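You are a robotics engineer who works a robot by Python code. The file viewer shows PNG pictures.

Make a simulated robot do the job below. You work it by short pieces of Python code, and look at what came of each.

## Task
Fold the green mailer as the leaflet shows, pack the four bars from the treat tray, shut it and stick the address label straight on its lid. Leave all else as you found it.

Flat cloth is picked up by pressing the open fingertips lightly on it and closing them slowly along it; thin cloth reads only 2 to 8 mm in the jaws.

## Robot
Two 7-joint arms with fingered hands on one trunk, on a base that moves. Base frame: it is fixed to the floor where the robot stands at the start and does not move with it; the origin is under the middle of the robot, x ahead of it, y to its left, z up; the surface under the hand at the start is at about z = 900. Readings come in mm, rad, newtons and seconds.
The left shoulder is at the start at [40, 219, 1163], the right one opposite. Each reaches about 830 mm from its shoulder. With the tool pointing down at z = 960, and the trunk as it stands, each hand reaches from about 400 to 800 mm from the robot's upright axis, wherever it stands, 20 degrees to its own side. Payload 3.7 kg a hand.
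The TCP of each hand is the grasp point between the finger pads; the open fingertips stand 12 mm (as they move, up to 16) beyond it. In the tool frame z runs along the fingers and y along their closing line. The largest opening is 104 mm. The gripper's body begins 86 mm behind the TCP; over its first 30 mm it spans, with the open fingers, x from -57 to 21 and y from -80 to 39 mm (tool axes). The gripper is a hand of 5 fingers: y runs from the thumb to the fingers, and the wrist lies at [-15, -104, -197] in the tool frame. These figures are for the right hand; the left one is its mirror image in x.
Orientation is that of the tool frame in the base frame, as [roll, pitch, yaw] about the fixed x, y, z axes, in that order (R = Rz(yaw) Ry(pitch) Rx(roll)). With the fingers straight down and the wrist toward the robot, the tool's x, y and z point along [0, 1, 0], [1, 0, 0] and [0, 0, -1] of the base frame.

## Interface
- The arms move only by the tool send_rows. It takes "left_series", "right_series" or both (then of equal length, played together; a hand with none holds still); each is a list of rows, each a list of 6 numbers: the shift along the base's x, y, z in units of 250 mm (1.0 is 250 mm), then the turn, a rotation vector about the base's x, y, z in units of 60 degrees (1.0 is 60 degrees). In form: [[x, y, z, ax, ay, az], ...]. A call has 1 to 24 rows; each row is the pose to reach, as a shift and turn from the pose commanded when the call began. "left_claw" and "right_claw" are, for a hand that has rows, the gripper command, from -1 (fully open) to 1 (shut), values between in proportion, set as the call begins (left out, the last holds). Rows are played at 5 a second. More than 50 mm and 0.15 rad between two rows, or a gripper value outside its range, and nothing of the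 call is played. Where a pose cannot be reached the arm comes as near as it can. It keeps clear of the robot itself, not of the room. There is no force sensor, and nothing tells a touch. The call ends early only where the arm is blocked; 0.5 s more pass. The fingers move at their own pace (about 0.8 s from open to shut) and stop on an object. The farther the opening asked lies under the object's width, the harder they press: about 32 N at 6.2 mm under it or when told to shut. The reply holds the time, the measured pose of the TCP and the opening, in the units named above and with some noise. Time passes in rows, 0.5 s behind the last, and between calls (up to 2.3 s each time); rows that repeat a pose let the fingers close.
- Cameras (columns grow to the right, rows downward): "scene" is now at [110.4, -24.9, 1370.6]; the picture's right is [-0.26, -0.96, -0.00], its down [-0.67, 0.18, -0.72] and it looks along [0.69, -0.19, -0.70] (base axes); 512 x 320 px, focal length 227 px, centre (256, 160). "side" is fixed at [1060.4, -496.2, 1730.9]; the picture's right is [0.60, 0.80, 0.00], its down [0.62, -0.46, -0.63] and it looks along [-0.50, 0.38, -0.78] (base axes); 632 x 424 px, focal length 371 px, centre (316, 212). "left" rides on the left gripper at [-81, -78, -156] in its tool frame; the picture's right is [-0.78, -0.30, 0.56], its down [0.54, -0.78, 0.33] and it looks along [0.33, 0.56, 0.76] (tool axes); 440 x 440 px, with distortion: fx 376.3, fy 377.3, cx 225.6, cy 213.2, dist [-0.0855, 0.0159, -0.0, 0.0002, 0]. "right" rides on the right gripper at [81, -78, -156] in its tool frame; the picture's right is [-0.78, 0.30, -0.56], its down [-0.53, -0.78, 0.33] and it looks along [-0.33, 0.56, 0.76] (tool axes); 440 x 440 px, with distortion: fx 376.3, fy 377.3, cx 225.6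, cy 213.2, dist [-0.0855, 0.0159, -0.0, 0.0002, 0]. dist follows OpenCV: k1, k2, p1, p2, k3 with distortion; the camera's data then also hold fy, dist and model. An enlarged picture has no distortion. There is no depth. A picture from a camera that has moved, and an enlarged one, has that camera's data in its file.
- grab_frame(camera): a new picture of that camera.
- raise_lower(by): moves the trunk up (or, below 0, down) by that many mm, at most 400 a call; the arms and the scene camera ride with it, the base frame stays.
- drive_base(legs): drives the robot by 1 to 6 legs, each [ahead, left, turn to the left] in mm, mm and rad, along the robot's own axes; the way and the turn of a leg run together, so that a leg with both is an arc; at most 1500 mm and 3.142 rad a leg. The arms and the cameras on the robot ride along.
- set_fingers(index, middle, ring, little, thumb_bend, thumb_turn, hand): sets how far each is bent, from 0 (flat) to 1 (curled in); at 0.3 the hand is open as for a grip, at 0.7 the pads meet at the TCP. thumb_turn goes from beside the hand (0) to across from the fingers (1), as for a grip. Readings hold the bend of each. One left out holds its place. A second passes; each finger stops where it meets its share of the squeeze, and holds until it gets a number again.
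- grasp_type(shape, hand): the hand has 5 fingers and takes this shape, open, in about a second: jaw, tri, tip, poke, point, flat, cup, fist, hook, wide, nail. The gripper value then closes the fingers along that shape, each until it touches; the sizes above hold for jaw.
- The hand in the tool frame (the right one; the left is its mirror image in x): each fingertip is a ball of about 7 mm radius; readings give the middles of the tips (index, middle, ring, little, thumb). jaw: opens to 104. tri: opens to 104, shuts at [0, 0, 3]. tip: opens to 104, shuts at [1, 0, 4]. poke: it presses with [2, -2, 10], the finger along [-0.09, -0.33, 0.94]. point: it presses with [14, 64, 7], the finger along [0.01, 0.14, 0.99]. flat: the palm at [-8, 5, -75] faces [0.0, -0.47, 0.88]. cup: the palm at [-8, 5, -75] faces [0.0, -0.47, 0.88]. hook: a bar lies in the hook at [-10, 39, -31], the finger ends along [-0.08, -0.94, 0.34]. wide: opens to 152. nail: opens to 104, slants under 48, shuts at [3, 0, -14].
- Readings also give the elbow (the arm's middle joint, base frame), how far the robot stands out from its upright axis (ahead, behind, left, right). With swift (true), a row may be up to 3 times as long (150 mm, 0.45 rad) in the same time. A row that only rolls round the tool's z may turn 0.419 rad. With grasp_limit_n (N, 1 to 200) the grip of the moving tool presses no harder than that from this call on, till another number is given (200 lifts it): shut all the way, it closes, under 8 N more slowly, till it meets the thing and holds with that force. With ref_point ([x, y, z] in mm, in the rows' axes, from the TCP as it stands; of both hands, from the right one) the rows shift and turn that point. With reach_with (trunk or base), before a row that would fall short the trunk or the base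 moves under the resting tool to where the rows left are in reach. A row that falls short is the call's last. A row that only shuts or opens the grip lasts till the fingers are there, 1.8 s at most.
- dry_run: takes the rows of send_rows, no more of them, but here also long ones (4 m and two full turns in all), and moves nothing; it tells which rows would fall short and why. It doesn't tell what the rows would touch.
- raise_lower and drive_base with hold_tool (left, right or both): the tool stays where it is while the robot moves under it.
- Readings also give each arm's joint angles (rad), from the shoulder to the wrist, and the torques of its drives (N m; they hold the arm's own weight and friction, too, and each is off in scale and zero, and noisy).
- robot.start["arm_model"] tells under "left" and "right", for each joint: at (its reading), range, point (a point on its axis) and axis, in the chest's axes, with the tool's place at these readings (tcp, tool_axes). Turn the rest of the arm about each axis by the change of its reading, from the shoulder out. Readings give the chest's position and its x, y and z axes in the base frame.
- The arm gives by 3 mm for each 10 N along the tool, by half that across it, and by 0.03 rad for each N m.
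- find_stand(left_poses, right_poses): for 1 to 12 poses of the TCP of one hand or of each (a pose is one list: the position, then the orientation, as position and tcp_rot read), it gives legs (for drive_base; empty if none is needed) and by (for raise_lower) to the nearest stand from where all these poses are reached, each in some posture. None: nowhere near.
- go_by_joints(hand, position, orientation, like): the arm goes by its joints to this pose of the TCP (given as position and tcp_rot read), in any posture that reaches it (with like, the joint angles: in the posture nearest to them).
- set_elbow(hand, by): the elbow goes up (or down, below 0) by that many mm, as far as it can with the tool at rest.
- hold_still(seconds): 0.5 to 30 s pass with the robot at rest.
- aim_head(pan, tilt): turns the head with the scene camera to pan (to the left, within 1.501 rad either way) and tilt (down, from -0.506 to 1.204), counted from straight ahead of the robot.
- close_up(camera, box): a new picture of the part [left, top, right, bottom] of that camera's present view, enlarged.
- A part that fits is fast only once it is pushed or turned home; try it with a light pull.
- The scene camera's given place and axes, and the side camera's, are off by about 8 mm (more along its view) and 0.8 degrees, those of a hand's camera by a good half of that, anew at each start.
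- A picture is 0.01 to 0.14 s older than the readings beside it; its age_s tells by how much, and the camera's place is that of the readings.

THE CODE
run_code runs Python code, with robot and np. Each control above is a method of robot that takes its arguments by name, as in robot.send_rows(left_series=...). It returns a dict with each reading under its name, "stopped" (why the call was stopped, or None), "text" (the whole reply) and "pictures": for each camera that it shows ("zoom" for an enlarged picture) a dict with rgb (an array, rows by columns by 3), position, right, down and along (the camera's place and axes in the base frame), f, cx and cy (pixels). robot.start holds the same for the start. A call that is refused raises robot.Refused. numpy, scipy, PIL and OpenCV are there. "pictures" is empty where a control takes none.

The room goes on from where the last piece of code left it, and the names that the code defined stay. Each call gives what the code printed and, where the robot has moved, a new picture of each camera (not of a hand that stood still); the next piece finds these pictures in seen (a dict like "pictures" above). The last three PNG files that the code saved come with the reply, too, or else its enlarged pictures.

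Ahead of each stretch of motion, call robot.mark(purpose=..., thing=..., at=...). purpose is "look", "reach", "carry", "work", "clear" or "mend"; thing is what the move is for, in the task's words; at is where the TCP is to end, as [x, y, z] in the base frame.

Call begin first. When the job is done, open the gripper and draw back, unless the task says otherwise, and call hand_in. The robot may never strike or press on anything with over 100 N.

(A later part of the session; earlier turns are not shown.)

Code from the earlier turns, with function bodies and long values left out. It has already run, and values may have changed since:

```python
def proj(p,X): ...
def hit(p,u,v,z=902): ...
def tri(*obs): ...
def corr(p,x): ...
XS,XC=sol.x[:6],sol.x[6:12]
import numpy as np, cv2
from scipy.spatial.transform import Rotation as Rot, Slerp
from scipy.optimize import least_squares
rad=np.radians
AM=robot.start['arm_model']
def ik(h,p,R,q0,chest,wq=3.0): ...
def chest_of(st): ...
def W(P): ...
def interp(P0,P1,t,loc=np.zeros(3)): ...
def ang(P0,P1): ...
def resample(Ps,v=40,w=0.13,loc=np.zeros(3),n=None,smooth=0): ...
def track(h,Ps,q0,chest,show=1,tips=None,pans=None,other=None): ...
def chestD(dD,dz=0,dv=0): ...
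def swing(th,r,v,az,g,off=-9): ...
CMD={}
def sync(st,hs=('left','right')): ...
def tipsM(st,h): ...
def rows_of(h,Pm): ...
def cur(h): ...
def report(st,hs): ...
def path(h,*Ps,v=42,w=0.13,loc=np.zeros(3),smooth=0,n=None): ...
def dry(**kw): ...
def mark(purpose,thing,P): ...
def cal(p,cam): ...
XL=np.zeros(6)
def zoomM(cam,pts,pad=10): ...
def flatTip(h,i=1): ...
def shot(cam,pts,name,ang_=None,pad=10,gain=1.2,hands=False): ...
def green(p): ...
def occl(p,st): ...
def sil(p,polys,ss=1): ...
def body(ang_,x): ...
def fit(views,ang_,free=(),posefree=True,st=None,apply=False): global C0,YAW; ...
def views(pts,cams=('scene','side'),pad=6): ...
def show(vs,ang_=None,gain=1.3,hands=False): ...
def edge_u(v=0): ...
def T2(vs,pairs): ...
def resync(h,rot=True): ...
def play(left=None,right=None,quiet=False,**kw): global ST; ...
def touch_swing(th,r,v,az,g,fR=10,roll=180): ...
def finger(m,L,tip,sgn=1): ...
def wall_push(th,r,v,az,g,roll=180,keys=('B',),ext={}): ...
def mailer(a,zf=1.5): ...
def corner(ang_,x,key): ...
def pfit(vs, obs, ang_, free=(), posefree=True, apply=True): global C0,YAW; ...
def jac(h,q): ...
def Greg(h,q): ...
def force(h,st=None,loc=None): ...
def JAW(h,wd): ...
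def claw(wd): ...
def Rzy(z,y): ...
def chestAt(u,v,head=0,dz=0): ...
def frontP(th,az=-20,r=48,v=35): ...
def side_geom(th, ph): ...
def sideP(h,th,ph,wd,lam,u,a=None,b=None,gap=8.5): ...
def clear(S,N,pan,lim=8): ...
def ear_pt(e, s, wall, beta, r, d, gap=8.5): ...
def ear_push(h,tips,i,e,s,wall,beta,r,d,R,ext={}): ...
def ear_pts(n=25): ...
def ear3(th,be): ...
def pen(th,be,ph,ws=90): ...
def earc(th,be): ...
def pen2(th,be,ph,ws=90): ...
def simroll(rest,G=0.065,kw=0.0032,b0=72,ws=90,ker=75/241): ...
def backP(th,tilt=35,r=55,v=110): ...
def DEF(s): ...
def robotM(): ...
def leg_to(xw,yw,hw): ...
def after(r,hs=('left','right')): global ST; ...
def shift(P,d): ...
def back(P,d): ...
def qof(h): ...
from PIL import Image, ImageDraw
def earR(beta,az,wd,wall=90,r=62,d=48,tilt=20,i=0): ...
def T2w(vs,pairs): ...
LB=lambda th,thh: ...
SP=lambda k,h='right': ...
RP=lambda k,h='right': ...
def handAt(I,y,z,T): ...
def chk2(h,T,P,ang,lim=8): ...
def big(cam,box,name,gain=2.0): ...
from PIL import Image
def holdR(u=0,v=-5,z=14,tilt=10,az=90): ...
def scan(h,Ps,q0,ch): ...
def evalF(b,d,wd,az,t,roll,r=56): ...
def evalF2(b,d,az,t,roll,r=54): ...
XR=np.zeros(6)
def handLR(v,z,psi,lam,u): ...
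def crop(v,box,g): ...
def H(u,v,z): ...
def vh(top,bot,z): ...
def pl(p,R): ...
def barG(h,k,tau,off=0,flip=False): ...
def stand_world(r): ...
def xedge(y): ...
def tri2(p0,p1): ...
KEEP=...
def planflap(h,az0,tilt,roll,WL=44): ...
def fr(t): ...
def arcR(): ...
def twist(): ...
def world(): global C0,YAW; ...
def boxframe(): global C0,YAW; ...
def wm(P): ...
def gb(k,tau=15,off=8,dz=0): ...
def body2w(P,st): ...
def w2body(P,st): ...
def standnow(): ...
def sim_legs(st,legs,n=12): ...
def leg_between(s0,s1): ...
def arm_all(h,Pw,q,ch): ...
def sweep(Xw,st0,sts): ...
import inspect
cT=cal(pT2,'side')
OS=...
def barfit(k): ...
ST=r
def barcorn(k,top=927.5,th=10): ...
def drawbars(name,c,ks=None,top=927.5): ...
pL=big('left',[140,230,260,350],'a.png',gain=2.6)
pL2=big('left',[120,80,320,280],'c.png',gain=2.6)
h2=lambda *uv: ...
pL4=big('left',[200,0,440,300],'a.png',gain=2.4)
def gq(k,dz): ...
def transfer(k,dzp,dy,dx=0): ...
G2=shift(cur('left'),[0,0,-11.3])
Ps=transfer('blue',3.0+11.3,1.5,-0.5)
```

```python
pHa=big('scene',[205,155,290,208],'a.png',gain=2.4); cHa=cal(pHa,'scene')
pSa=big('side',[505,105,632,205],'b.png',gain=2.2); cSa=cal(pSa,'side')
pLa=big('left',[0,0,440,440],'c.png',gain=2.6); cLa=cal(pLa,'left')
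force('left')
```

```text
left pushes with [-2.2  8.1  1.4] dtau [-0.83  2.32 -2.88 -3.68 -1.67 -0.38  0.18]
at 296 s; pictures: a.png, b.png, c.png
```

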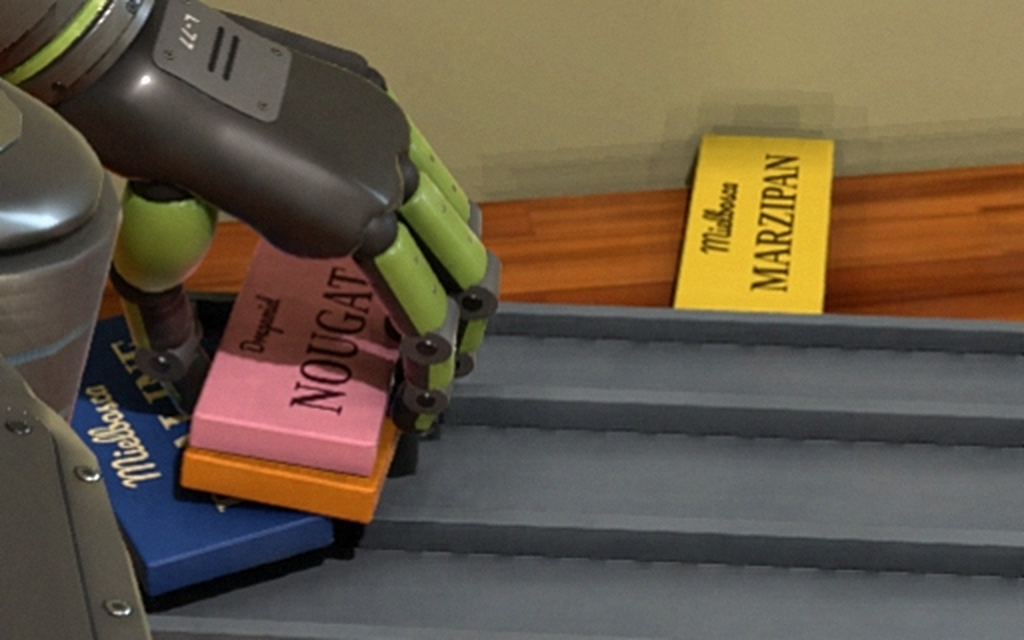

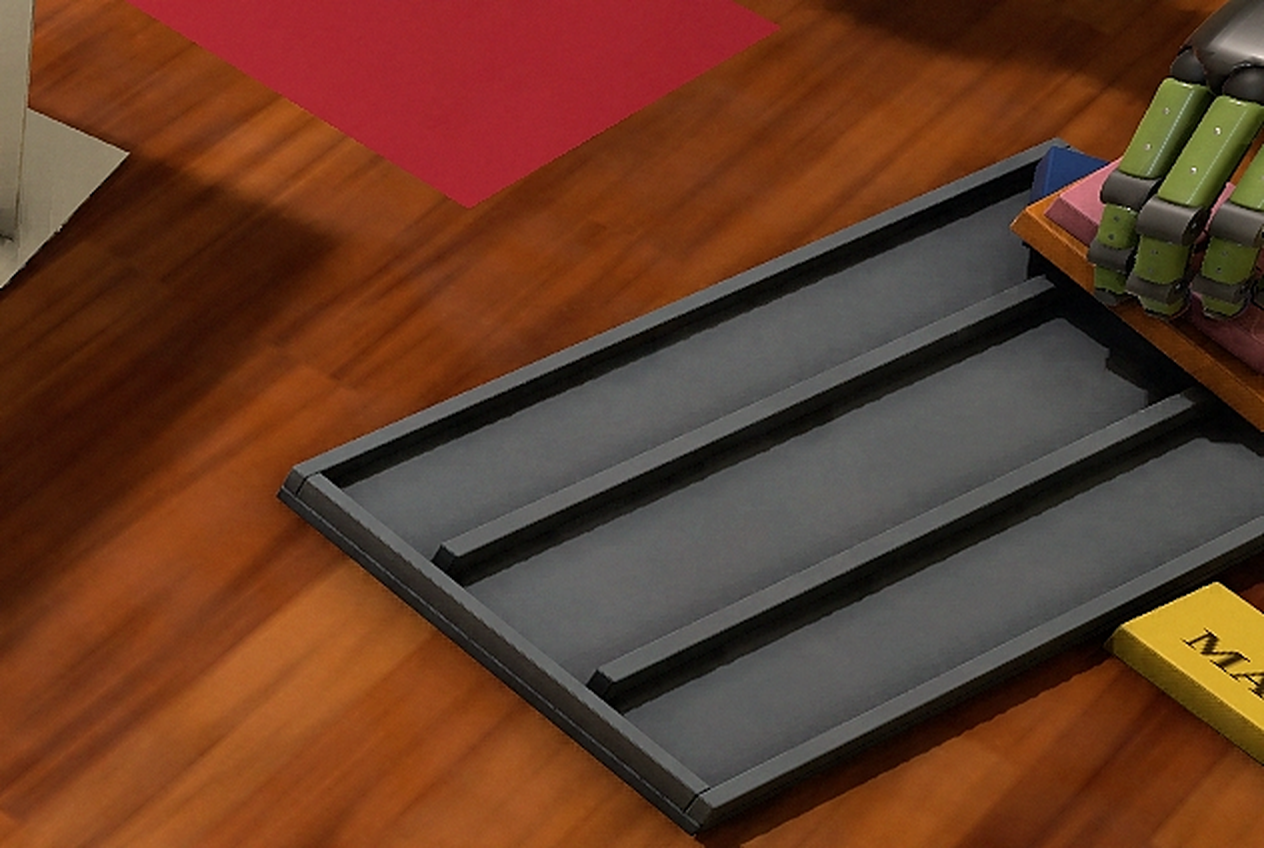

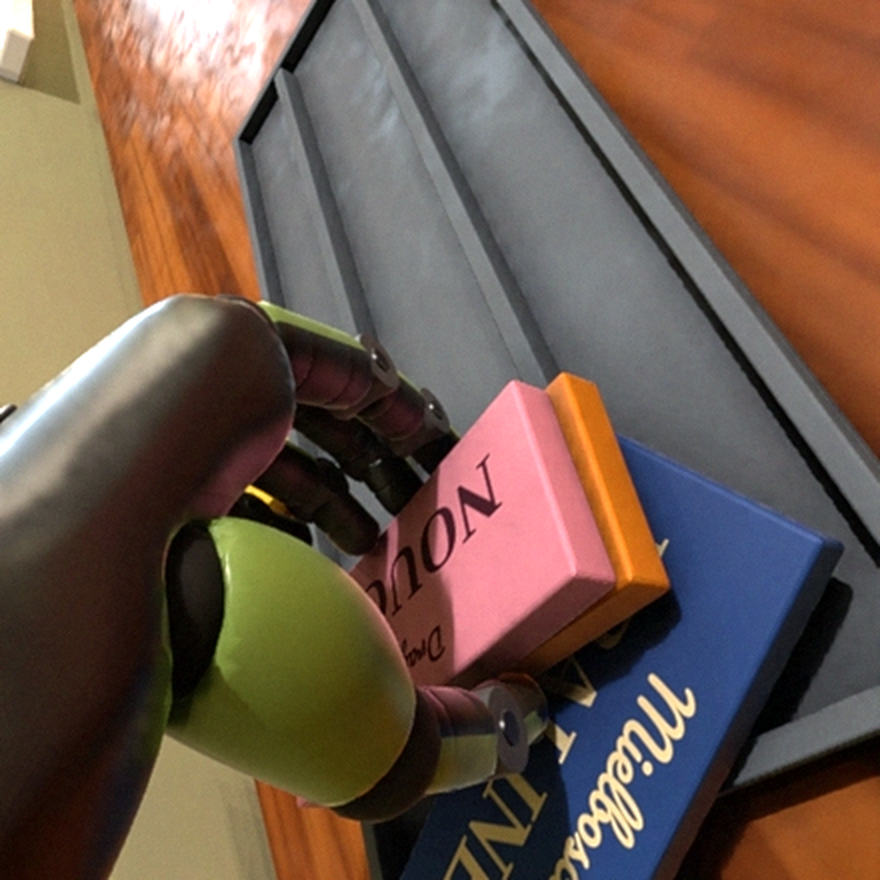

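```python
def T3(name,*o):
    X,res=tri(*[(c,*h2(*uv)) for c,uv in o]); print(name,np.round(X,1),res); return X
pNR=T3('pink NR',(cHa,(375,446)),(cSa,(1058,195)),(cLa,(516,381)))
pNL=T3('pink NL',(cHa,(193,421)),(cLa,(576,575)))
oNR=T3('or NR',(cHa,(378,493)),(cSa,(1027,208)),(cLa,(562,373)))
onr=T3('or nr',(cHa,(371,523)),(cSa,(1010,227)),(cLa,(594,385)))
onl=T3('or nl',(cHa,(181,484)),(cLa,(669,588)))
bNL=T3('blue NL',(cHa,(147,568)),(cLa,(826,536)))
print('with side',tri((cHa,*h2(147,568)),(cLa,*h2(826,536)),(cSa,*h2(1051,147))))
for z in(929,): print('blue',hit(cHa,*h2(147,568),z),hit(cHa,*h2(331,517),z),hit(cLa,*h2(826,536),z),hit(cLa,*h2(619,436),z),hit(cLa,*h2(645,880),z),hit(cLa,*h2(403,870),z),hit(cHa,*h2(98,318),z))
print('yellow',[hit(cSa,*h2(*uv),910.3) for uv in[(1125,627),(1217,583),(1264,735)]],hit(cSa,*h2(1110,648),900),[hit(cHa,*h2(*uv),910.3) for uv in[(704,135),(833,140),(674,309),(824,313)]])
print('tray now',[hit(cSa,*h2(*uv),914.5) for uv in[(293,467),(716,805),(1058,138)]])
print('tray before',[hit(cT,*h2(*uv),914.5) for uv in[(207,443),(683,818),(1043,64)]])
print('wall line',[hit(cHa,*h2(*uv),900) for uv in[(490,203),(680,188),(840,177),(1020,164)]])
```

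```text
pink NR [834.3 860.4 949.3] [2.4, 1.9, 2.3]
pink NL [848.6 912.1 950.8] [1.5, 1.5]
or NR [827.7 860.5 938. ] [3.3, 2.5, 2.3]
or nr [826.8 862.7 927.5] [2.7, 2.1, 2.2]
or nl [843.2 917.8 930.7] [0.1, 0.1]
blue NL [812.8 927.  922.2] [0.8, 0.8]
with side (array([810.03, 927.81, 926.65]), [2.5, 2.0, 1.8])
blue [804.12 925.17 929.  ] [824.91 872.66 929.  ] [810.97 929.85 929.  ] [831.42 880.72 929.  ] [886.42 959.64 929.  ] [960.56 926.58 929.  ] [945.45 951.36 929.  ]
yellow [array([961.43, 708.05, 910.3 ]), array([970.13, 757.21, 910.3 ]), array([1016.7,  694.6,  910.3])] [962.31 708.25 900.  ] [array([1096.72,  730.83,  910.3 ]), array([1088.24,  681.09,  910.3 ]), array([966.16, 756.  , 910.3 ]), array([959.1 , 704.32, 910.3 ])]
tray now [array([734.49, 534.84, 914.5 ]), array([921.45, 505.39, 914.5 ]), array([803.75, 960.9 , 914.5 ])]
tray before [array([744.27, 533.02, 914.5 ]), array([930.52, 505.54, 914.5 ]), array([807.01, 960.4 , 914.5 ])]
wall line [array([1067.17,  816.18,  900.  ]), array([1073.03,  742.66,  900.  ]), array([1076.73,  679.78,  900.  ]), array([1081.47,  607.78,  900.  ])]
at 296 s; pictures: none, as the robot has not moved
```

```python
DIM={'pink':(129.8,54.0,10.5),'orange':(120.2,57.0,10.5),'yellow':(134.8,52.5,10.0),'blue':(138.5,57.0,10.0)}
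CI={'NL':(-1,1,1),'NR':(-1,-1,1),'FR':(1,-1,1),'FL':(1,1,1),'nl':(-1,1,-1),'nr':(-1,-1,-1),'fr':(1,-1,-1),'fl':(1,1,-1)}
def cub(k,x):
    R=Rot.from_euler('xyz',x[3:6],degrees=True).as_matrix(); return {c:x[:3]+R@(np.array(s)*np.array(DIM[k])/2) for c,s in CI.items()}
def pj(c,p): return 2*np.array(proj(c,p)).ravel()[:2]
def cubfit(k,obs,x0,prior=None):
    def f(x):
        C=cub(k,x); out=[]
        for c,n,uv in obs:
            sc=np.linalg.norm(x[:3]-np.array(c['position']))/(2*c['f'])
            if len(n)==2 and isinstance(n,str): out+=list((pj(c,C[n])-uv)*sc)
            else:
                a,b=pj(c,C[n[0]]),pj(c,C[n[1]]); t=(b-a)/np.linalg.norm(b-a); out.append((t[0]*(uv[1]-a[1])-t[1]*(uv[0]-a[0]))*sc)
        if prior is not None: out+=list((x-x0)*np.array(prior))
        return np.array(out)
    s=least_squares(f,np.array(x0,float)); print(k,np.round(s.x,1),'res',np.round(s.fun,1)); return s.x
def drawcub(name,c,items):
    im=Image.open(name); d=ImageDraw.Draw(im)
    for k,x in items:
        C=cub(k,np.array(x,float))
        for a,b in[('NL','NR'),('NR','FR'),('FR','FL'),('FL','NL'),('nl','nr'),('nr','fr'),('fr','fl'),('fl','nl'),('NL','nl'),('NR','nr'),('FL','fl'),('FR','fr')]: d.line([tuple(pj(c,C[a])),tuple(pj(c,C[b]))],fill=(0,255,255))
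    im.save(name)
xp=cubfit('pink',[(cHa,'NR',(375,446)),(cHa,'NL',(193,421)),(cHa,('NL','FL'),(262,240)),(cSa,'NR',(1058,195)),(cSa,'nr',(1044,213)),(cSa,('nr','fr'),(1264,372)),(cLa,'NR',(516,381)),(cLa,'NL',(576,575)),(cLa,'nl',(613,586)),(cLa,('NR','FR'),(358,566)),(cLa,('NL','FL'),(445,684))],[900,870,950,0,0,-15])
xo=cubfit('orange',[(cHa,'NR',(378,493)),(cHa,'nr',(371,523)),(cHa,'nl',(181,484)),(cSa,'NR',(1027,208)),(cSa,'nr',(1010,227)),(cSa,('nr','fr'),(1264,430)),(cLa,'NR',(562,373)),(cLa,'nr',(594,385)),(cLa,'nl',(669,588)),(cLa,('nl','fl'),(540,675))],[890,870,940,0,0,-15])
xb=cubfit('blue',[(cHa,'NL',(147,568)),(cHa,'NR',(331,517)),(cHa,'nl',(149,596)),(cHa,'nr',(333,541)),(cSa,'NL',(1051,147)),(cSa,('NL','FL'),(1105,160)),(cLa,'NL',(826,536)),(cLa,('NL','NR'),(619,436)),(cLa,('NL','FL'),(645,880)),(cLa,('NR','FR'),(403,870))],[890,930,924,0,0,22])
for n,c in(('a.png',cHa),('b.png',cSa),('c.png',cLa)): drawcub(n,c,[('pink',xp),('orange',xo),('blue',xb)])
```

```text
pink [902.9 879.3 943.4   8.3   4.4  -8.6] res [-3.2 -2.7 -2.4 -4.2  0.6  1.9  1.8  1.2  2.3 -1.9  1.2 -0.8  2.6 -1.7  2.5 -2.6 -2.5 -1.7]
orange [892.3 878.7 931.3   6.4   4.6 -11.1] res [-3.8 -3.2 -2.5 -3.  -1.6 -0.3 -0.   2.6  0.7  2.6 -0.4  1.5 -1.1  0.6 -1.3  2.  -2.8 -3.3]
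blue [884.9 929.1 925.5   2.3  -4.   23.7] res [-1.4 -1.8 -2.1 -1.  -1.9 -2.1 -2.9 -0.1 -1.2  2.4 -2.  -0.5 -3.7 -1.3 -0.6  0.1]
at 296 s; pictures: a.png, b.png, c.png
```

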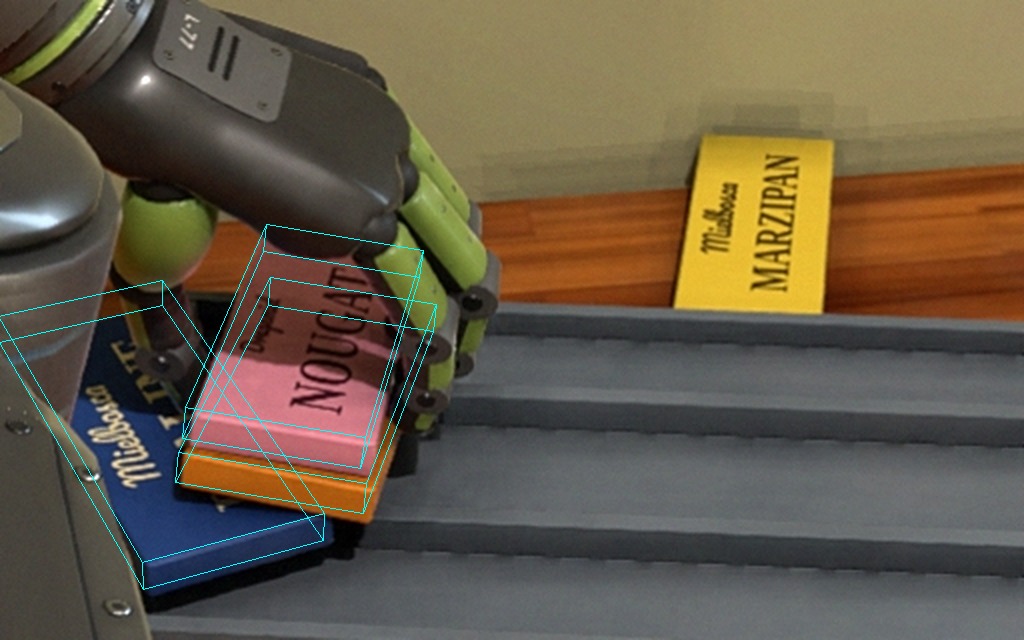

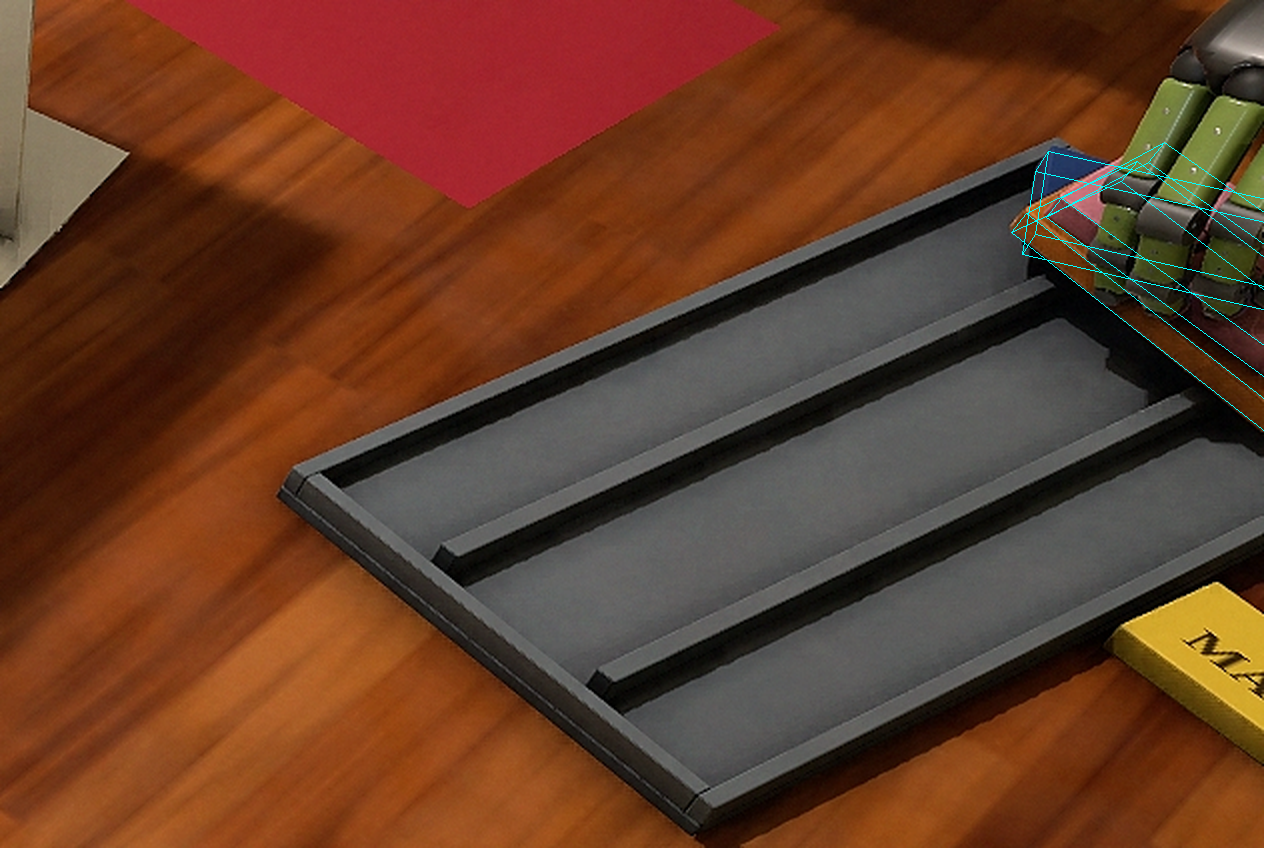

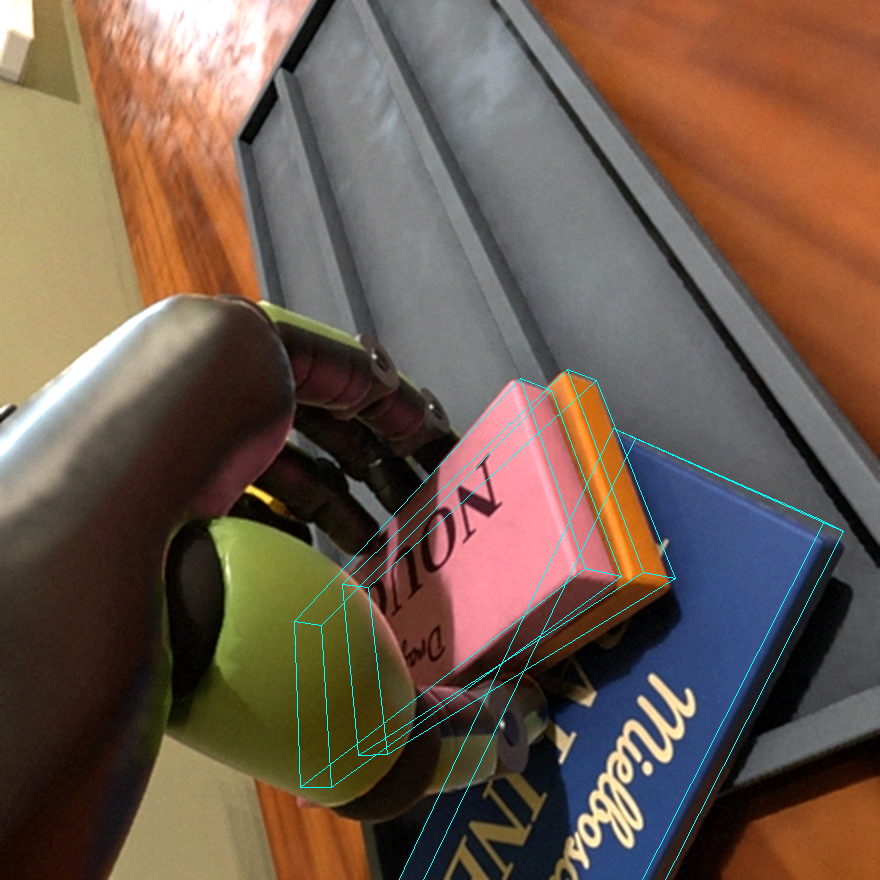

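```python
def tool_from_cam(p,h='left'):
    sg=-1 if h=='left' else 1
    A=np.array([[-0.78,-0.30,0.56],[0.54,-0.78,0.33],[0.33,0.56,0.76]]).T if h=='left' else np.array([[-0.78,0.30,-0.56],[-0.53,-0.78,0.33],[-0.33,0.56,0.76]]).T
    B=np.array([p['right'],p['down'],p['along']]).T; U,_,Vt=np.linalg.svd(B@np.linalg.inv(A)); R=U@Vt
    return np.array(p['position'])-R@np.array([sg*81,-78,-156]),R
pf=robot.grab_frame(camera='left')['pictures']['left']; tp,tR=tool_from_cam(pf); print(tp,ST['left_position'],CMD['left'][0])
Rm=Rot.from_euler('xyz',ST['left_tcp_rot']).as_matrix(); tipsW=np.array(ST['left_fingertips'])@Rm.T+tp
for k,x in(('orange',xo),('pink',xp),('blue',xb)):
    R=Rot.from_euler('xyz',x[3:6],degrees=True).as_matrix(); print(k,np.round((tipsW-x[:3])@R,1).tolist())
print('rails',[np.round(hit(cSa,*h2(*uv),919),1) for uv in[(447,548),(1040,282),(603,673),(1190,395)]])
# reach search for the yellow
YC=np.array([1031.,720.,908.5]); 
def pinchP(c,al,tau,roll=0):
    e=np.array([np.cos(rad(al)),np.sin(rad(al)),0]); n=np.array([-e[1],e[0],0]); z=e*np.sin(rad(tau))-np.array([0,0,np.cos(rad(tau))])
    R=Rot.from_rotvec(-e*rad(roll)).as_matrix()@Rzy(z,-n); return (np.array(c,float)-[0,0,900],R)
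q0=qof('left')
for sx,sy,dz in[(45,867,0),(45,867,-100),(66,840,0),(66,840,-60),(68,800,0),(68,800,-80)]:
    chs=chestAt(sx,sy,-78,dz); row=[]
    for al,tau in[(-11,50),(5,46),(5,50),(12,42),(12,46),(12,50),(18,42),(18,46)]:
        P_=pinchP(YC,al,tau); s,qs=scan('left',[shift(P_,[-120,0,60]),shift(P_,[-60,0,40]),shift(P_,[0,0,25]),P_],q0,chs); row.append(s)
    print(sx,sy,dz,row)
```

```text
[883.13 878.32 943.27] [882.6, 878.6, 942.5] [883.15 879.31 938.3 ]
orange [[-11.4, -35.8, 9.8], [4.0, -33.8, 15.8], [17.2, -26.1, 24.2], [26.8, -26.7, 38.9], [-10.6, 33.7, 5.1]]
pink [[-22.5, -38.9, -1.5], [-7.0, -37.5, 4.4], [6.6, -30.1, 12.6], [16.1, -30.7, 27.3], [-18.6, 30.3, -8.4]]
blue [[-42.4, -72.2, 18.4], [-28.4, -80.1, 22.7], [-12.5, -82.2, 29.7], [-4.1, -89.7, 43.2], [-1.7, -15.8, 16.2]]
rails [array([795.5, 537. , 919. ]), array([847.5, 857.1, 919. ]), array([864.6, 525.4, 919. ]), array([915.4, 837.7, 919. ])]
45 867 0 ['-24.81(j4@3)', '-13.66(j4@3)', '-8.60(j4@3)', '-13.96(j5@3)', '-8.61(j4@3)', '-3.38(j4@3)', '-10.83(j4@3)', '-5.56(j4@3)']
45 867 -100 ['-41.98(j4@0)', '-51.33(j4@0)', '-57.80(j4@0)', '-49.38(j4@0)', '-55.83(j4@0)', '-62.39(j4@0)', '-52.01(j4@0)', '-58.29(j4@0)']
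66 840 0 ['-30.47(j5@3)', '0.04(j5@2)', '-16.62(j1@3)', '0.23(j5@3)', '0.11(j5@3)', '0.04(j5@3)', '0.39(j5@3)', '0.40(j3@1)']
66 840 -60 ['-5.70(j5@3)', '0.35(j5@3)', '0.43(j3@3)', '-62.69(j4@0)', '-69.21(j4@0)', '-75.83(j4@0)', '-65.96(j4@0)', '-72.40(j4@0)']
68 800 0 ['-23.95(j3@3)', '-7.76(j1@3)', '-2.77(j1@3)', '0.04(j5@3)', '-5.07(j1@3)', '0.04(j3@3)', '0.18(j5@3)', '-5.07(j1@3)']
68 800 -80 ['-51.46(j4@0)', '-63.28(j4@0)', '-69.42(j4@0)', '-62.71(j4@0)', '-69.10(j4@0)', '-75.55(j4@0)', '-66.49(j4@0)', '-72.91(j4@0)']
at 296 s; pictures: none, as the robot has not moved
```

```python
print(np.round(np.array(AM['left']['range']),2).tolist())
pz=big('left',[130,150,330,420],'a.png',gain=2.6); cz=cal(pz,'left')
im=Image.open('a.png'); d=ImageDraw.Draw(im)
tipsW=np.array(ST['left_fingertips'])@tR.T+tp
for c_,col in((cz,(255,0,0)),(pz,(0,255,0))):
    for t in tipsW:
        u=pj(c_,t); rr=2*7*c_['f']/np.linalg.norm(t-np.array(c_['position'])); d.ellipse([u[0]-rr,u[1]-rr,u[0]+rr,u[1]+rr],outline=col)
im.save('a.png'); print(XL)
def gcub(x,tau,along,dz,yaw=0):
    R=Rot.from_euler('xyz',x[3:6],degrees=True).as_matrix(); Rl=Rot.from_euler('z',yaw,degrees=True).as_matrix()@Rzy(np.array([np.sin(rad(tau)),0,-np.cos(rad(tau))]),np.array([0,-1.,0]))
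    return (x[:3]+R@np.array([along,0,dz])-[0,0,900],R@Rl)
for tau in(10,14,18):
  for al in(-4,0,4):
    P_=gcub(xo,tau,al,3.5); s,qs=scan('left',[P_],qof('left'),chest_of(ST)); print(tau,al,np.round(P_[0]),s,np.round(qs[0],2))
```

```text
[[-1.15, 2.97], [-0.4, 2.57], [-2.57, 2.57], [0.03, 2.51], [-2.86, 2.86], [-2.01, 2.01], [-3.0, 3.0]]
[0. 0. 0. 0. 0. 0.]
10 -4 [889. 879.  35.] -13.20(j4@0) [ 1.56  1.54 -2.07  0.13  2.61 -1.51 -1.9 ]
10 0 [893. 878.  35.] -14.88(j4@0) [ 1.54  1.54 -2.06  0.13  2.61 -1.49 -1.9 ]
10 4 [896. 878.  34.] -16.57(j4@0) [ 1.55  1.54 -2.07  0.13  2.62 -1.48 -1.9 ]
14 -4 [889. 879.  35.] -7.43(j4@0) [ 1.51  1.55 -2.05  0.13  2.66 -1.48 -1.95]
14 0 [893. 878.  35.] -9.11(j4@0) [ 1.51  1.54 -2.05  0.13  2.66 -1.47 -1.95]
14 4 [896. 878.  34.] -10.80(j4@0) [ 1.51  1.54 -2.07  0.13  2.67 -1.46 -1.95]
18 -4 [889. 879.  35.] -1.75(j4@0) [ 1.5   1.56 -2.06  0.14  2.7  -1.46 -1.99]
18 0 [893. 878.  35.] -3.43(j4@0) [ 1.46  1.55 -2.04  0.14  2.72 -1.45 -2.  ]
18 4 [896. 878.  34.] -5.11(j4@0) [ 1.45  1.55 -2.04  0.14  2.73 -1.44 -2.  ]
at 296 s; pictures: a.png
```

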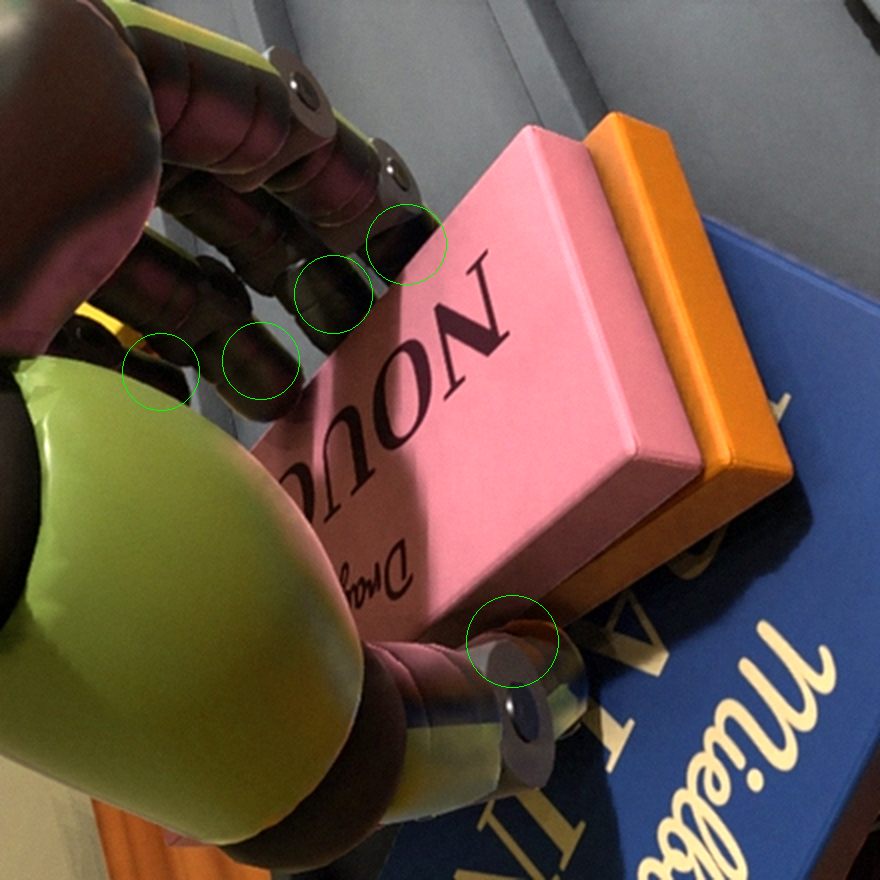

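```python
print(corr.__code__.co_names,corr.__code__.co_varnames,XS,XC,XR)
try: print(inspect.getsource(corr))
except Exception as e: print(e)
def tipsin(p,tl):
    t,R=tool_from_cam(p); return np.array(tl)@R.T+t
t50=[[-5.8,32,3.7],[11.6,31.3,4.3],[28.7,33.4,-0.4],[42.6,34.1,-11.2],[0.1,-33.4,3.1]]
im=Image.fromarray(np.clip(pL2['rgb']*2.6,0,255).astype('uint8')).resize((880,880),Image.LANCZOS); d=ImageDraw.Draw(im)
pfull=robot.grab_frame(camera='left')['pictures']['left']
print(np.round(np.array(pz['position'])-pfull['position'],2),np.round(np.array(pz['along'])-pfull['along'],3),pz['cx'],pz['cy'],pz['f'])
```

```text
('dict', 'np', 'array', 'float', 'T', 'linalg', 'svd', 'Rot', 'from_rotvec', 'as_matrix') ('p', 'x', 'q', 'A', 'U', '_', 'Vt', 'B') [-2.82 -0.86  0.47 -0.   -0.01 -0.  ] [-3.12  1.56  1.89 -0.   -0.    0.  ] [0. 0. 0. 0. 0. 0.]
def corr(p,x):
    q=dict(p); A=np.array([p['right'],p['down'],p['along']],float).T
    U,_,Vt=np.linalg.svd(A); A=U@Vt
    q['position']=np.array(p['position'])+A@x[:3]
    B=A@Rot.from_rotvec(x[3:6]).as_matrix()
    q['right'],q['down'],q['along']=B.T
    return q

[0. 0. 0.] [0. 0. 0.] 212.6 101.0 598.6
at 296 s; pictures: none, as the robot has not moved
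```

```python
sp=lambda k,c: hit(cT,*h2(*OS[k][c]),929)
tA=tipsin(pL,t50); t4=np.array([[860.8,741.6,921.2],[877.0,739.8,925.7],[893.2,737.2,933.9]]); tz=tipsin(pz,ST['left_fingertips'])
CO=[(pL,tA[0],(635,42),1),(pL,tA[1],(467,150),1),(pL,tA[2],(262,240),1),(pL2,tA[0],(468,683),1),(pL2,tA[1],(366,748),1),(pL2,tA[2],(245,800),1),
(pL4,t4[0],(186,640),1),(pL4,t4[1],(123,683),1),(pL4,t4[2],(46,718),1),(pz,tz[2],(268,383),1),(pz,tz[4],(541,673),1.5),
(pL,sp('yellow','NL'),(533,564),.6),(pL2,sp('pink','NR'),(174,172),.6),(pL2,sp('pink','NL'),(209,305),.6),(pL2,np.array([678.4,745.5,900.3]),(773,298),.6),
(pL4,sp('pink','NL'),(139,58),.6),(pL4,sp('orange','NR'),(180,172),.6),(pL4,sp('orange','NL'),(264,333),.6),(pL4,sp('yellow','NR'),(386,505),.6),(pL4,sp('yellow','NL'),(530,765),.6)]
def fcal(x):
    o=[]
    for p,X,uv,w in CO:
        c=corr(p,x); o+=list(w*(pj(c,X)-uv)*np.linalg.norm(X-c['position'])/(2*p['f']))
    return np.r_[o,x[:3]/5,x[3:]/0.01]
s=least_squares(fcal,np.zeros(6),x_scale=[1,1,1,.005,.005,.005]); print(np.round(s.x[:3],1),np.round(np.degrees(s.x[3:]),2)); print(np.round(fcal(np.zeros(6))[:-6].reshape(-1,2),1).tolist()); print(np.round(s.fun[:-6].reshape(-1,2),1).tolist())
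```

```text
[-2.8 -4.6  3.7] [-0.43  0.32  0.61]
[[-2.8, -4.2], [-2.5, -3.0], [-2.5, -4.5], [-2.6, -4.0], [-2.2, -2.8], [-2.4, -4.0], [-0.4, -4.3], [-0.4, -3.9], [-0.0, -3.3], [-1.3, -4.0], [-6.5, -7.2], [1.1, -1.8], [0.3, 0.1], [0.8, -0.5], [-0.5, -1.0], [0.2, 0.2], [0.2, 0.2], [0.3, -0.3], [-0.4, -1.8], [0.7, -1.1]]
[[-1.0, -0.9], [-0.8, 0.6], [-1.0, -0.6], [-0.8, -0.7], [-0.5, 0.8], [-0.9, -0.2], [1.1, -1.1], [1.1, -0.5], [1.2, 0.4], [0.2, 0.0], [-1.9, -0.1], [2.2, 0.0], [-0.9, 0.6], [0.1, 0.3], [0.2, -0.5], [-0.0, 0.4], [0.5, 0.9], [1.1, 0.9], [1.0, -0.2], [2.8, 1.1]]
at 296 s; pictures: none, as the robot has not moved
```

```python
XL=s.x.copy(); KEEP['XL']=XL.copy() if isinstance(KEEP,dict) else None
cLa=cal(pLa,'left')
# the head camera shows a steady offset at this pan: remove it with tray points seen by the side camera
xp=cubfit('pink',[(cSa,'NR',(1058,195)),(cSa,'nr',(1044,213)),(cSa,('nr','fr'),(1264,372)),(cLa,'NR',(516,381)),(cLa,'NL',(576,575)),(cLa,'nl',(613,586)),(cLa,('NR','FR'),(358,566)),(cLa,('NL','FL'),(445,684)),(cLa,'FL',(297,803))],[900,870,950,0,0,-15])
xo=cubfit('orange',[(cSa,'NR',(1027,208)),(cSa,'nr',(1010,227)),(cSa,('nr','fr'),(1264,430)),(cLa,'NR',(562,373)),(cLa,'nr',(594,385)),(cLa,'nl',(669,588)),(cLa,('nl','fl'),(540,675)),(cLa,'NL',(630,585))],[890,870,940,0,0,-15])
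xb=cubfit('blue',[(cSa,'NL',(1051,147)),(cSa,('NL','FL'),(1105,160)),(cLa,'NL',(826,536)),(cLa,('NL','NR'),(619,436)),(cLa,('NL','FL'),(645,880)),(cLa,('NR','FR'),(403,870))],[890,930,924,0,0,22],prior=[0,0,.3,.3,.3,0])
for k,x in(('orange',xo),('pink',xp),('blue',xb)):
    R=Rot.from_euler('xyz',x[3:6],degrees=True).as_matrix(); print(k,np.round((tz-x[:3])@R,1).tolist())
rg=np.array(AM['left']['range'])
def bestik(h,P_,chs,q0,n=6,seed=0):
    rs=np.random.RandomState(seed); rg=np.array(AM[h]['range']); best=(-99,None)
    for i in range(n):
        r=ik(h,*W(P_),np.clip(q0+(rs.randn(7)*0.3 if i else 0),rg[:,0]+.2,rg[:,1]-.2),chs); m=np.minimum(r[0]-rg[:,0],rg[:,1]-r[0]).min() if r[1]<1 else -r[1]
        if m>best[0]: best=(round(m,2),r[0])
    return best
for sx,sy,dz in[(66,840,0),(66,840,-50),(64,870,0),(66,815,0)]:
    chs=chestAt(sx,sy,-78,dz); print(sx,sy,dz,[(al,tau,bestik('left',pinchP(YC,al,tau),chs,np.array([1.6,1.6,-1.8,.6,2.4,-1.2,-2.]),4)[0]) for al,tau in[(0,48),(5,46),(10,44),(12,46),(16,42),(20,40)]],'orange',bestik('left',gcub(xo,10,0,3),chs,q0,3)[0])
```

```text
pink [902.1 878.3 946.8  12.8   5.3  -7.7] res [ 1.4  0.1  1.3 -0.  -0.7  1.3 -0.1  0.2 -0.7  1.1 -0.8 -0.  -0.8 -0.4 -0.1]
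orange [892.2 877.1 934.9  10.1   5.8 -11. ] res [ 0.9  0.4  2.1 -0.1 -0.4  1.  -0.2  0.7 -0.1  0.2  0.1 -1.4  1.  -1.4]
blue [885.8 925.1 927.4   0.9  -2.1  22.3] res [ 1.3  0.4 -0.5  0.2 -0.8 -0.8  0.4  0.  -0.  -0.   1.   0.3 -0.6  0. ]
orange [[-11.3, -34.1, 8.1], [3.9, -31.7, 14.3], [17.0, -23.3, 22.3], [26.3, -22.9, 37.2], [-10.8, 34.9, -1.2]]
pink [[-21.8, -38.3, -2.4], [-6.4, -36.5, 3.7], [7.1, -28.6, 11.5], [16.4, -28.1, 26.4], [-17.2, 30.1, -14.5]]
blue [[-40.3, -69.8, 13.3], [-26.1, -77.4, 17.8], [-10.4, -79.2, 25.3], [-2.2, -86.7, 38.8], [-1.3, -12.2, 13.8]]
66 840 0 [(0, 48, np.float64(0.1)), (5, 46, np.float64(0.11)), (10, 44, np.float64(0.17)), (12, 46, np.float64(0.17)), (16, 42, np.float64(0.34)), (20, 40, np.float64(0.38))] orange -4.61
66 840 -50 [(0, 48, np.float64(0.13)), (5, 46, np.float64(0.31)), (10, 44, np.float64(0.49)), (12, 46, np.float64(0.59)), (16, 42, np.float64(0.51)), (20, 40, np.float64(0.49))] orange -5.12
64 870 0 [(0, 48, np.float64(-3.12)), (5, 46, np.float64(-1.11)), (10, 44, np.float64(0.15)), (12, 46, np.float64(0.31)), (16, 42, np.float64(0.23)), (20, 40, np.float64(0.13))] orange -3.8
66 815 0 [(0, 48, np.float64(-16.79)), (5, 46, np.float64(0.04)), (10, 44, np.float64(0.04)), (12, 46, np.float64(0.04)), (16, 42, np.float64(0.22)), (20, 40, np.float64(0.37))] orange -6.5
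at 296 s; pictures: none, as the robot has not moved
```

```python
for sx,sy in[(66,840),(68,850)]:
    chs=chestAt(sx,sy,-78); print(sx,sy,[(t,bestik('left',gcub(xo,t,2,3),chs,q0,2)[0]) for t in(14,16,18,20)])
G=cur('left'); G1=(np.array([883.1,878.3,46.0]),G[1])
mark('mend','orange and pink bars',G1)
play(left=[G1,G1],left_claw=claw(78),grasp_limit_n=200)
pLb=big('left',[0,0,440,440],'c.png',gain=2.6); cLb=cal(pLb,'left'); drawcub('c.png',cLb,[('pink',xp),('orange',xo),('blue',xb)])
pSb=big('side',[562,105,632,165],'b.png',gain=2.4); cSb=cal(pSb,'side'); drawcub('b.png',cSb,[('pink',xp),('orange',xo),('blue',xb)])
```

```text
66 840 [(14, np.float64(0.19)), (16, np.float64(0.4)), (18, np.float64(0.52)), (20, np.float64(0.6))]
68 850 [(14, np.float64(0.33)), (16, np.float64(0.47)), (18, np.float64(0.57)), (20, np.float64(0.65))]
left tcp [883.9 878.7  45. ] dev [ 0.8  0.4 -1. ] rot [ 0.1  0.2 -0.2] w 81.7 q [ 1.72  1.67 -1.92  0.27  2.45 -1.45 -1.92] elb [573. 952. 257.]
   tips [[872.0, 833.8, 39.5], [888.3, 831.5, 43.0], [901.7, 828.3, 50.6], [914.6, 825.7, 68.9], [891.3, 925.8, 41.8]] bend [0.4, 0.4, 0.4, 0.4, 0.38, 0.99]
at 298 s; pictures: scene, left, side, c.png, b.png
```

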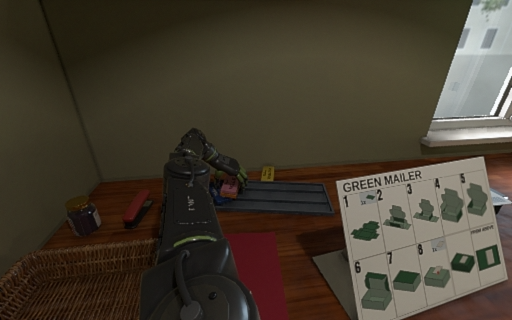

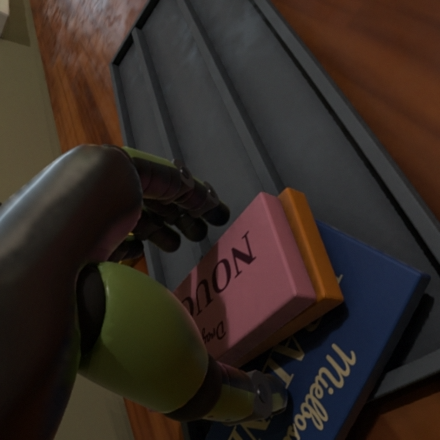

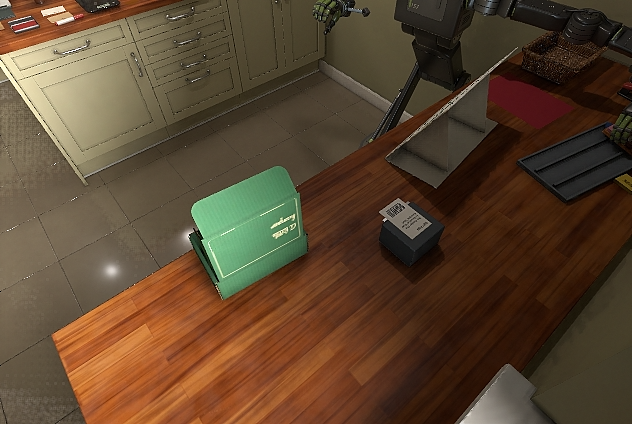

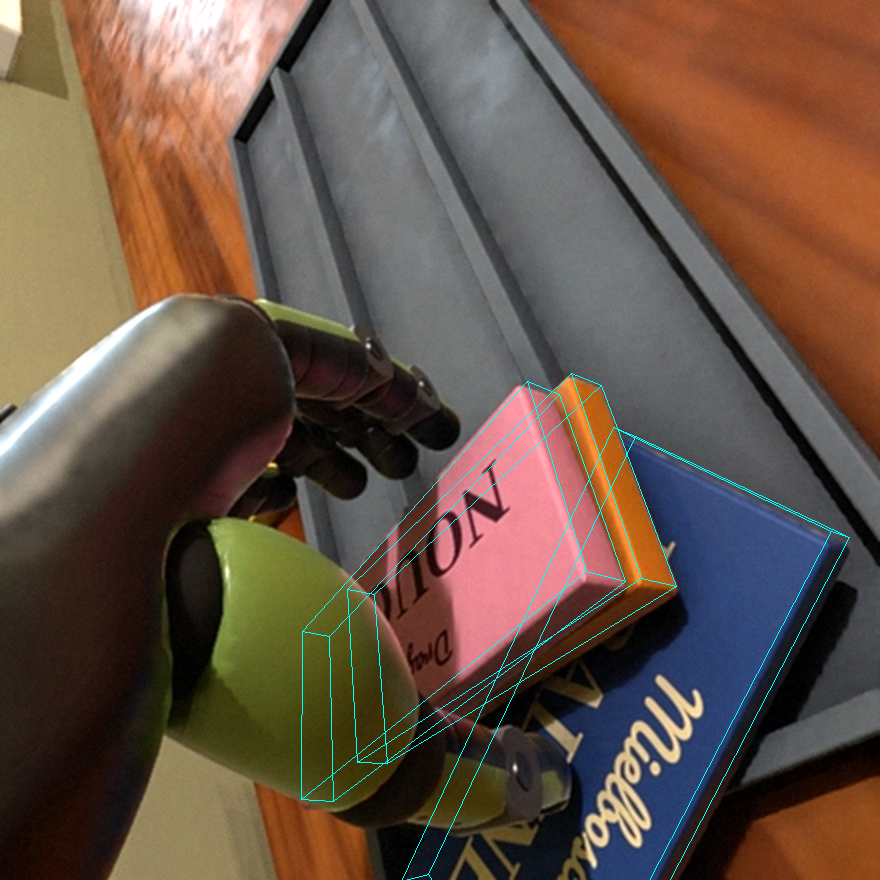

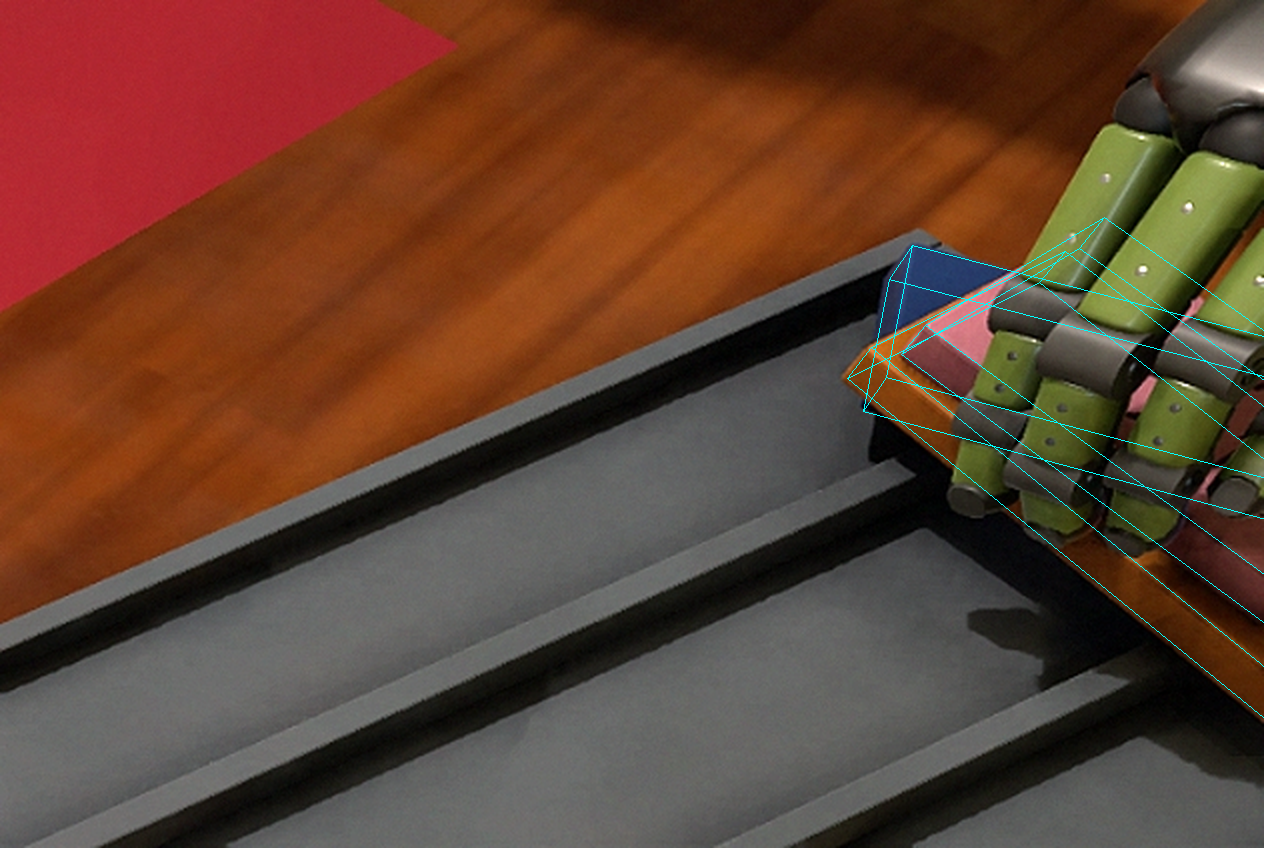

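```python
lg=leg_between(standnow(),(68,843,-78)); print(lg)
mark('mend','orange and pink bars',cur('left'))
keep=CMD['left']
r=robot.drive_base(legs=[lg],hold_tool='left'); after(r); print(standnow(),r['stopped']); report(ST,['left']); print(CMD['left'][0],keep[0],ST['chest position'])
```

```text
[28.124361647965113, 17.711600527087388, -0.0023568165555769207]
resync left [ 0.2 -0.   0.4]
resync right [ 0.  -1.1 -1.6]
(69.2, 847.1, np.float64(-78.0941474763312)) None
left tcp [883.6 878.7  45.4] dev [-0.2  0.  -0.4] rot [0. 0. 0.] w 81.7 q [ 1.62  1.89 -1.7   0.63  2.31 -1.36 -1.81] elb [571. 995. 260.]
   tips [[871.6, 833.8, 40.0], [887.9, 831.5, 43.5], [901.3, 828.3, 51.1], [914.2, 825.7, 69.3], [891.1, 925.8, 42.1]] bend [0.4, 0.4, 0.4, 0.4, 0.38, 0.99]
[883.78 878.69 945.8 ] [883.1 878.3 946. ] [68.6, 844.1, 1167.1]
at 300 s; pictures: scene, right, side
```

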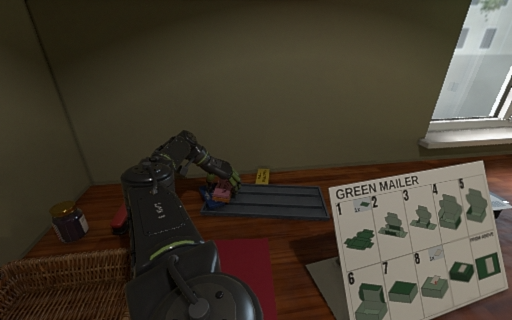

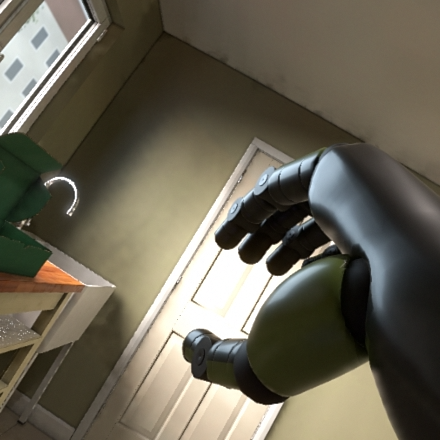

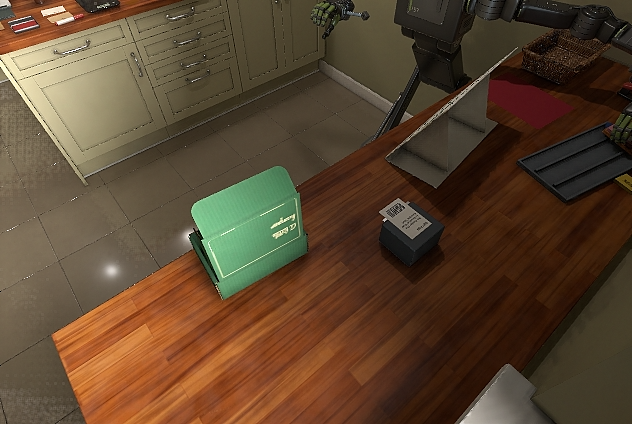

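```python
G=gcub(xo,15,2.5,3.2); print(G[0],ang(cur('left'),G) if True else 0)
Ps=path('left',G,n=3); print(scan('left',Ps,qof('left'),chest_of(ST))[0])
mark('mend','orange and pink bars',G)
play(left=Ps)
pLb=big('left',[100,100,440,440],'c.png',gain=2.6); cLb=cal(pLb,'left'); drawcub('c.png',cLb,[('orange',xo)])
pSb=big('side',[562,105,632,165],'b.png',gain=2.4); cSb=cal(pSb,'side')
pHb=big('scene',[190,160,275,213],'a.png',gain=2.4)
def tipsloc(x):
    R=Rot.from_euler('xyz',x[3:6],degrees=True).as_matrix(); Rm=Rot.from_euler('xyz',ST['left_tcp_rot']).as_matrix()
    return np.round((np.array(ST['left_fingertips'])@Rm.T+ST['left_position']-x[:3])@R,1).tolist()
print(tipsloc(xo))
```

```text
[894.89 875.98  37.79] 0.19803290501138357
0.28(j4@2)
left tcp [895.7 874.7  36.9] dev [ 0.8 -1.3 -0.9] rot [ 0.1 -0.2 -0.2] w 81.7 q [ 1.55  1.65 -1.74  0.29  2.25 -1.49 -1.89] elb [596. 923. 264.]
   tips [[881.2, 832.2, 23.8], [897.4, 828.5, 26.0], [911.0, 823.4, 32.3], [924.4, 816.8, 49.1], [905.5, 921.2, 42.1]] bend [0.4, 0.4, 0.4, 0.4, 0.38, 0.99]
[[-1.2, -47.4, -3.0], [15.2, -47.2, 0.9], [28.7, -48.3, 8.9], [41.4, -49.0, 27.5], [3.9, 46.5, -0.5]]
at 301 s; pictures: scene, left, side, c.png, b.png, a.png
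```

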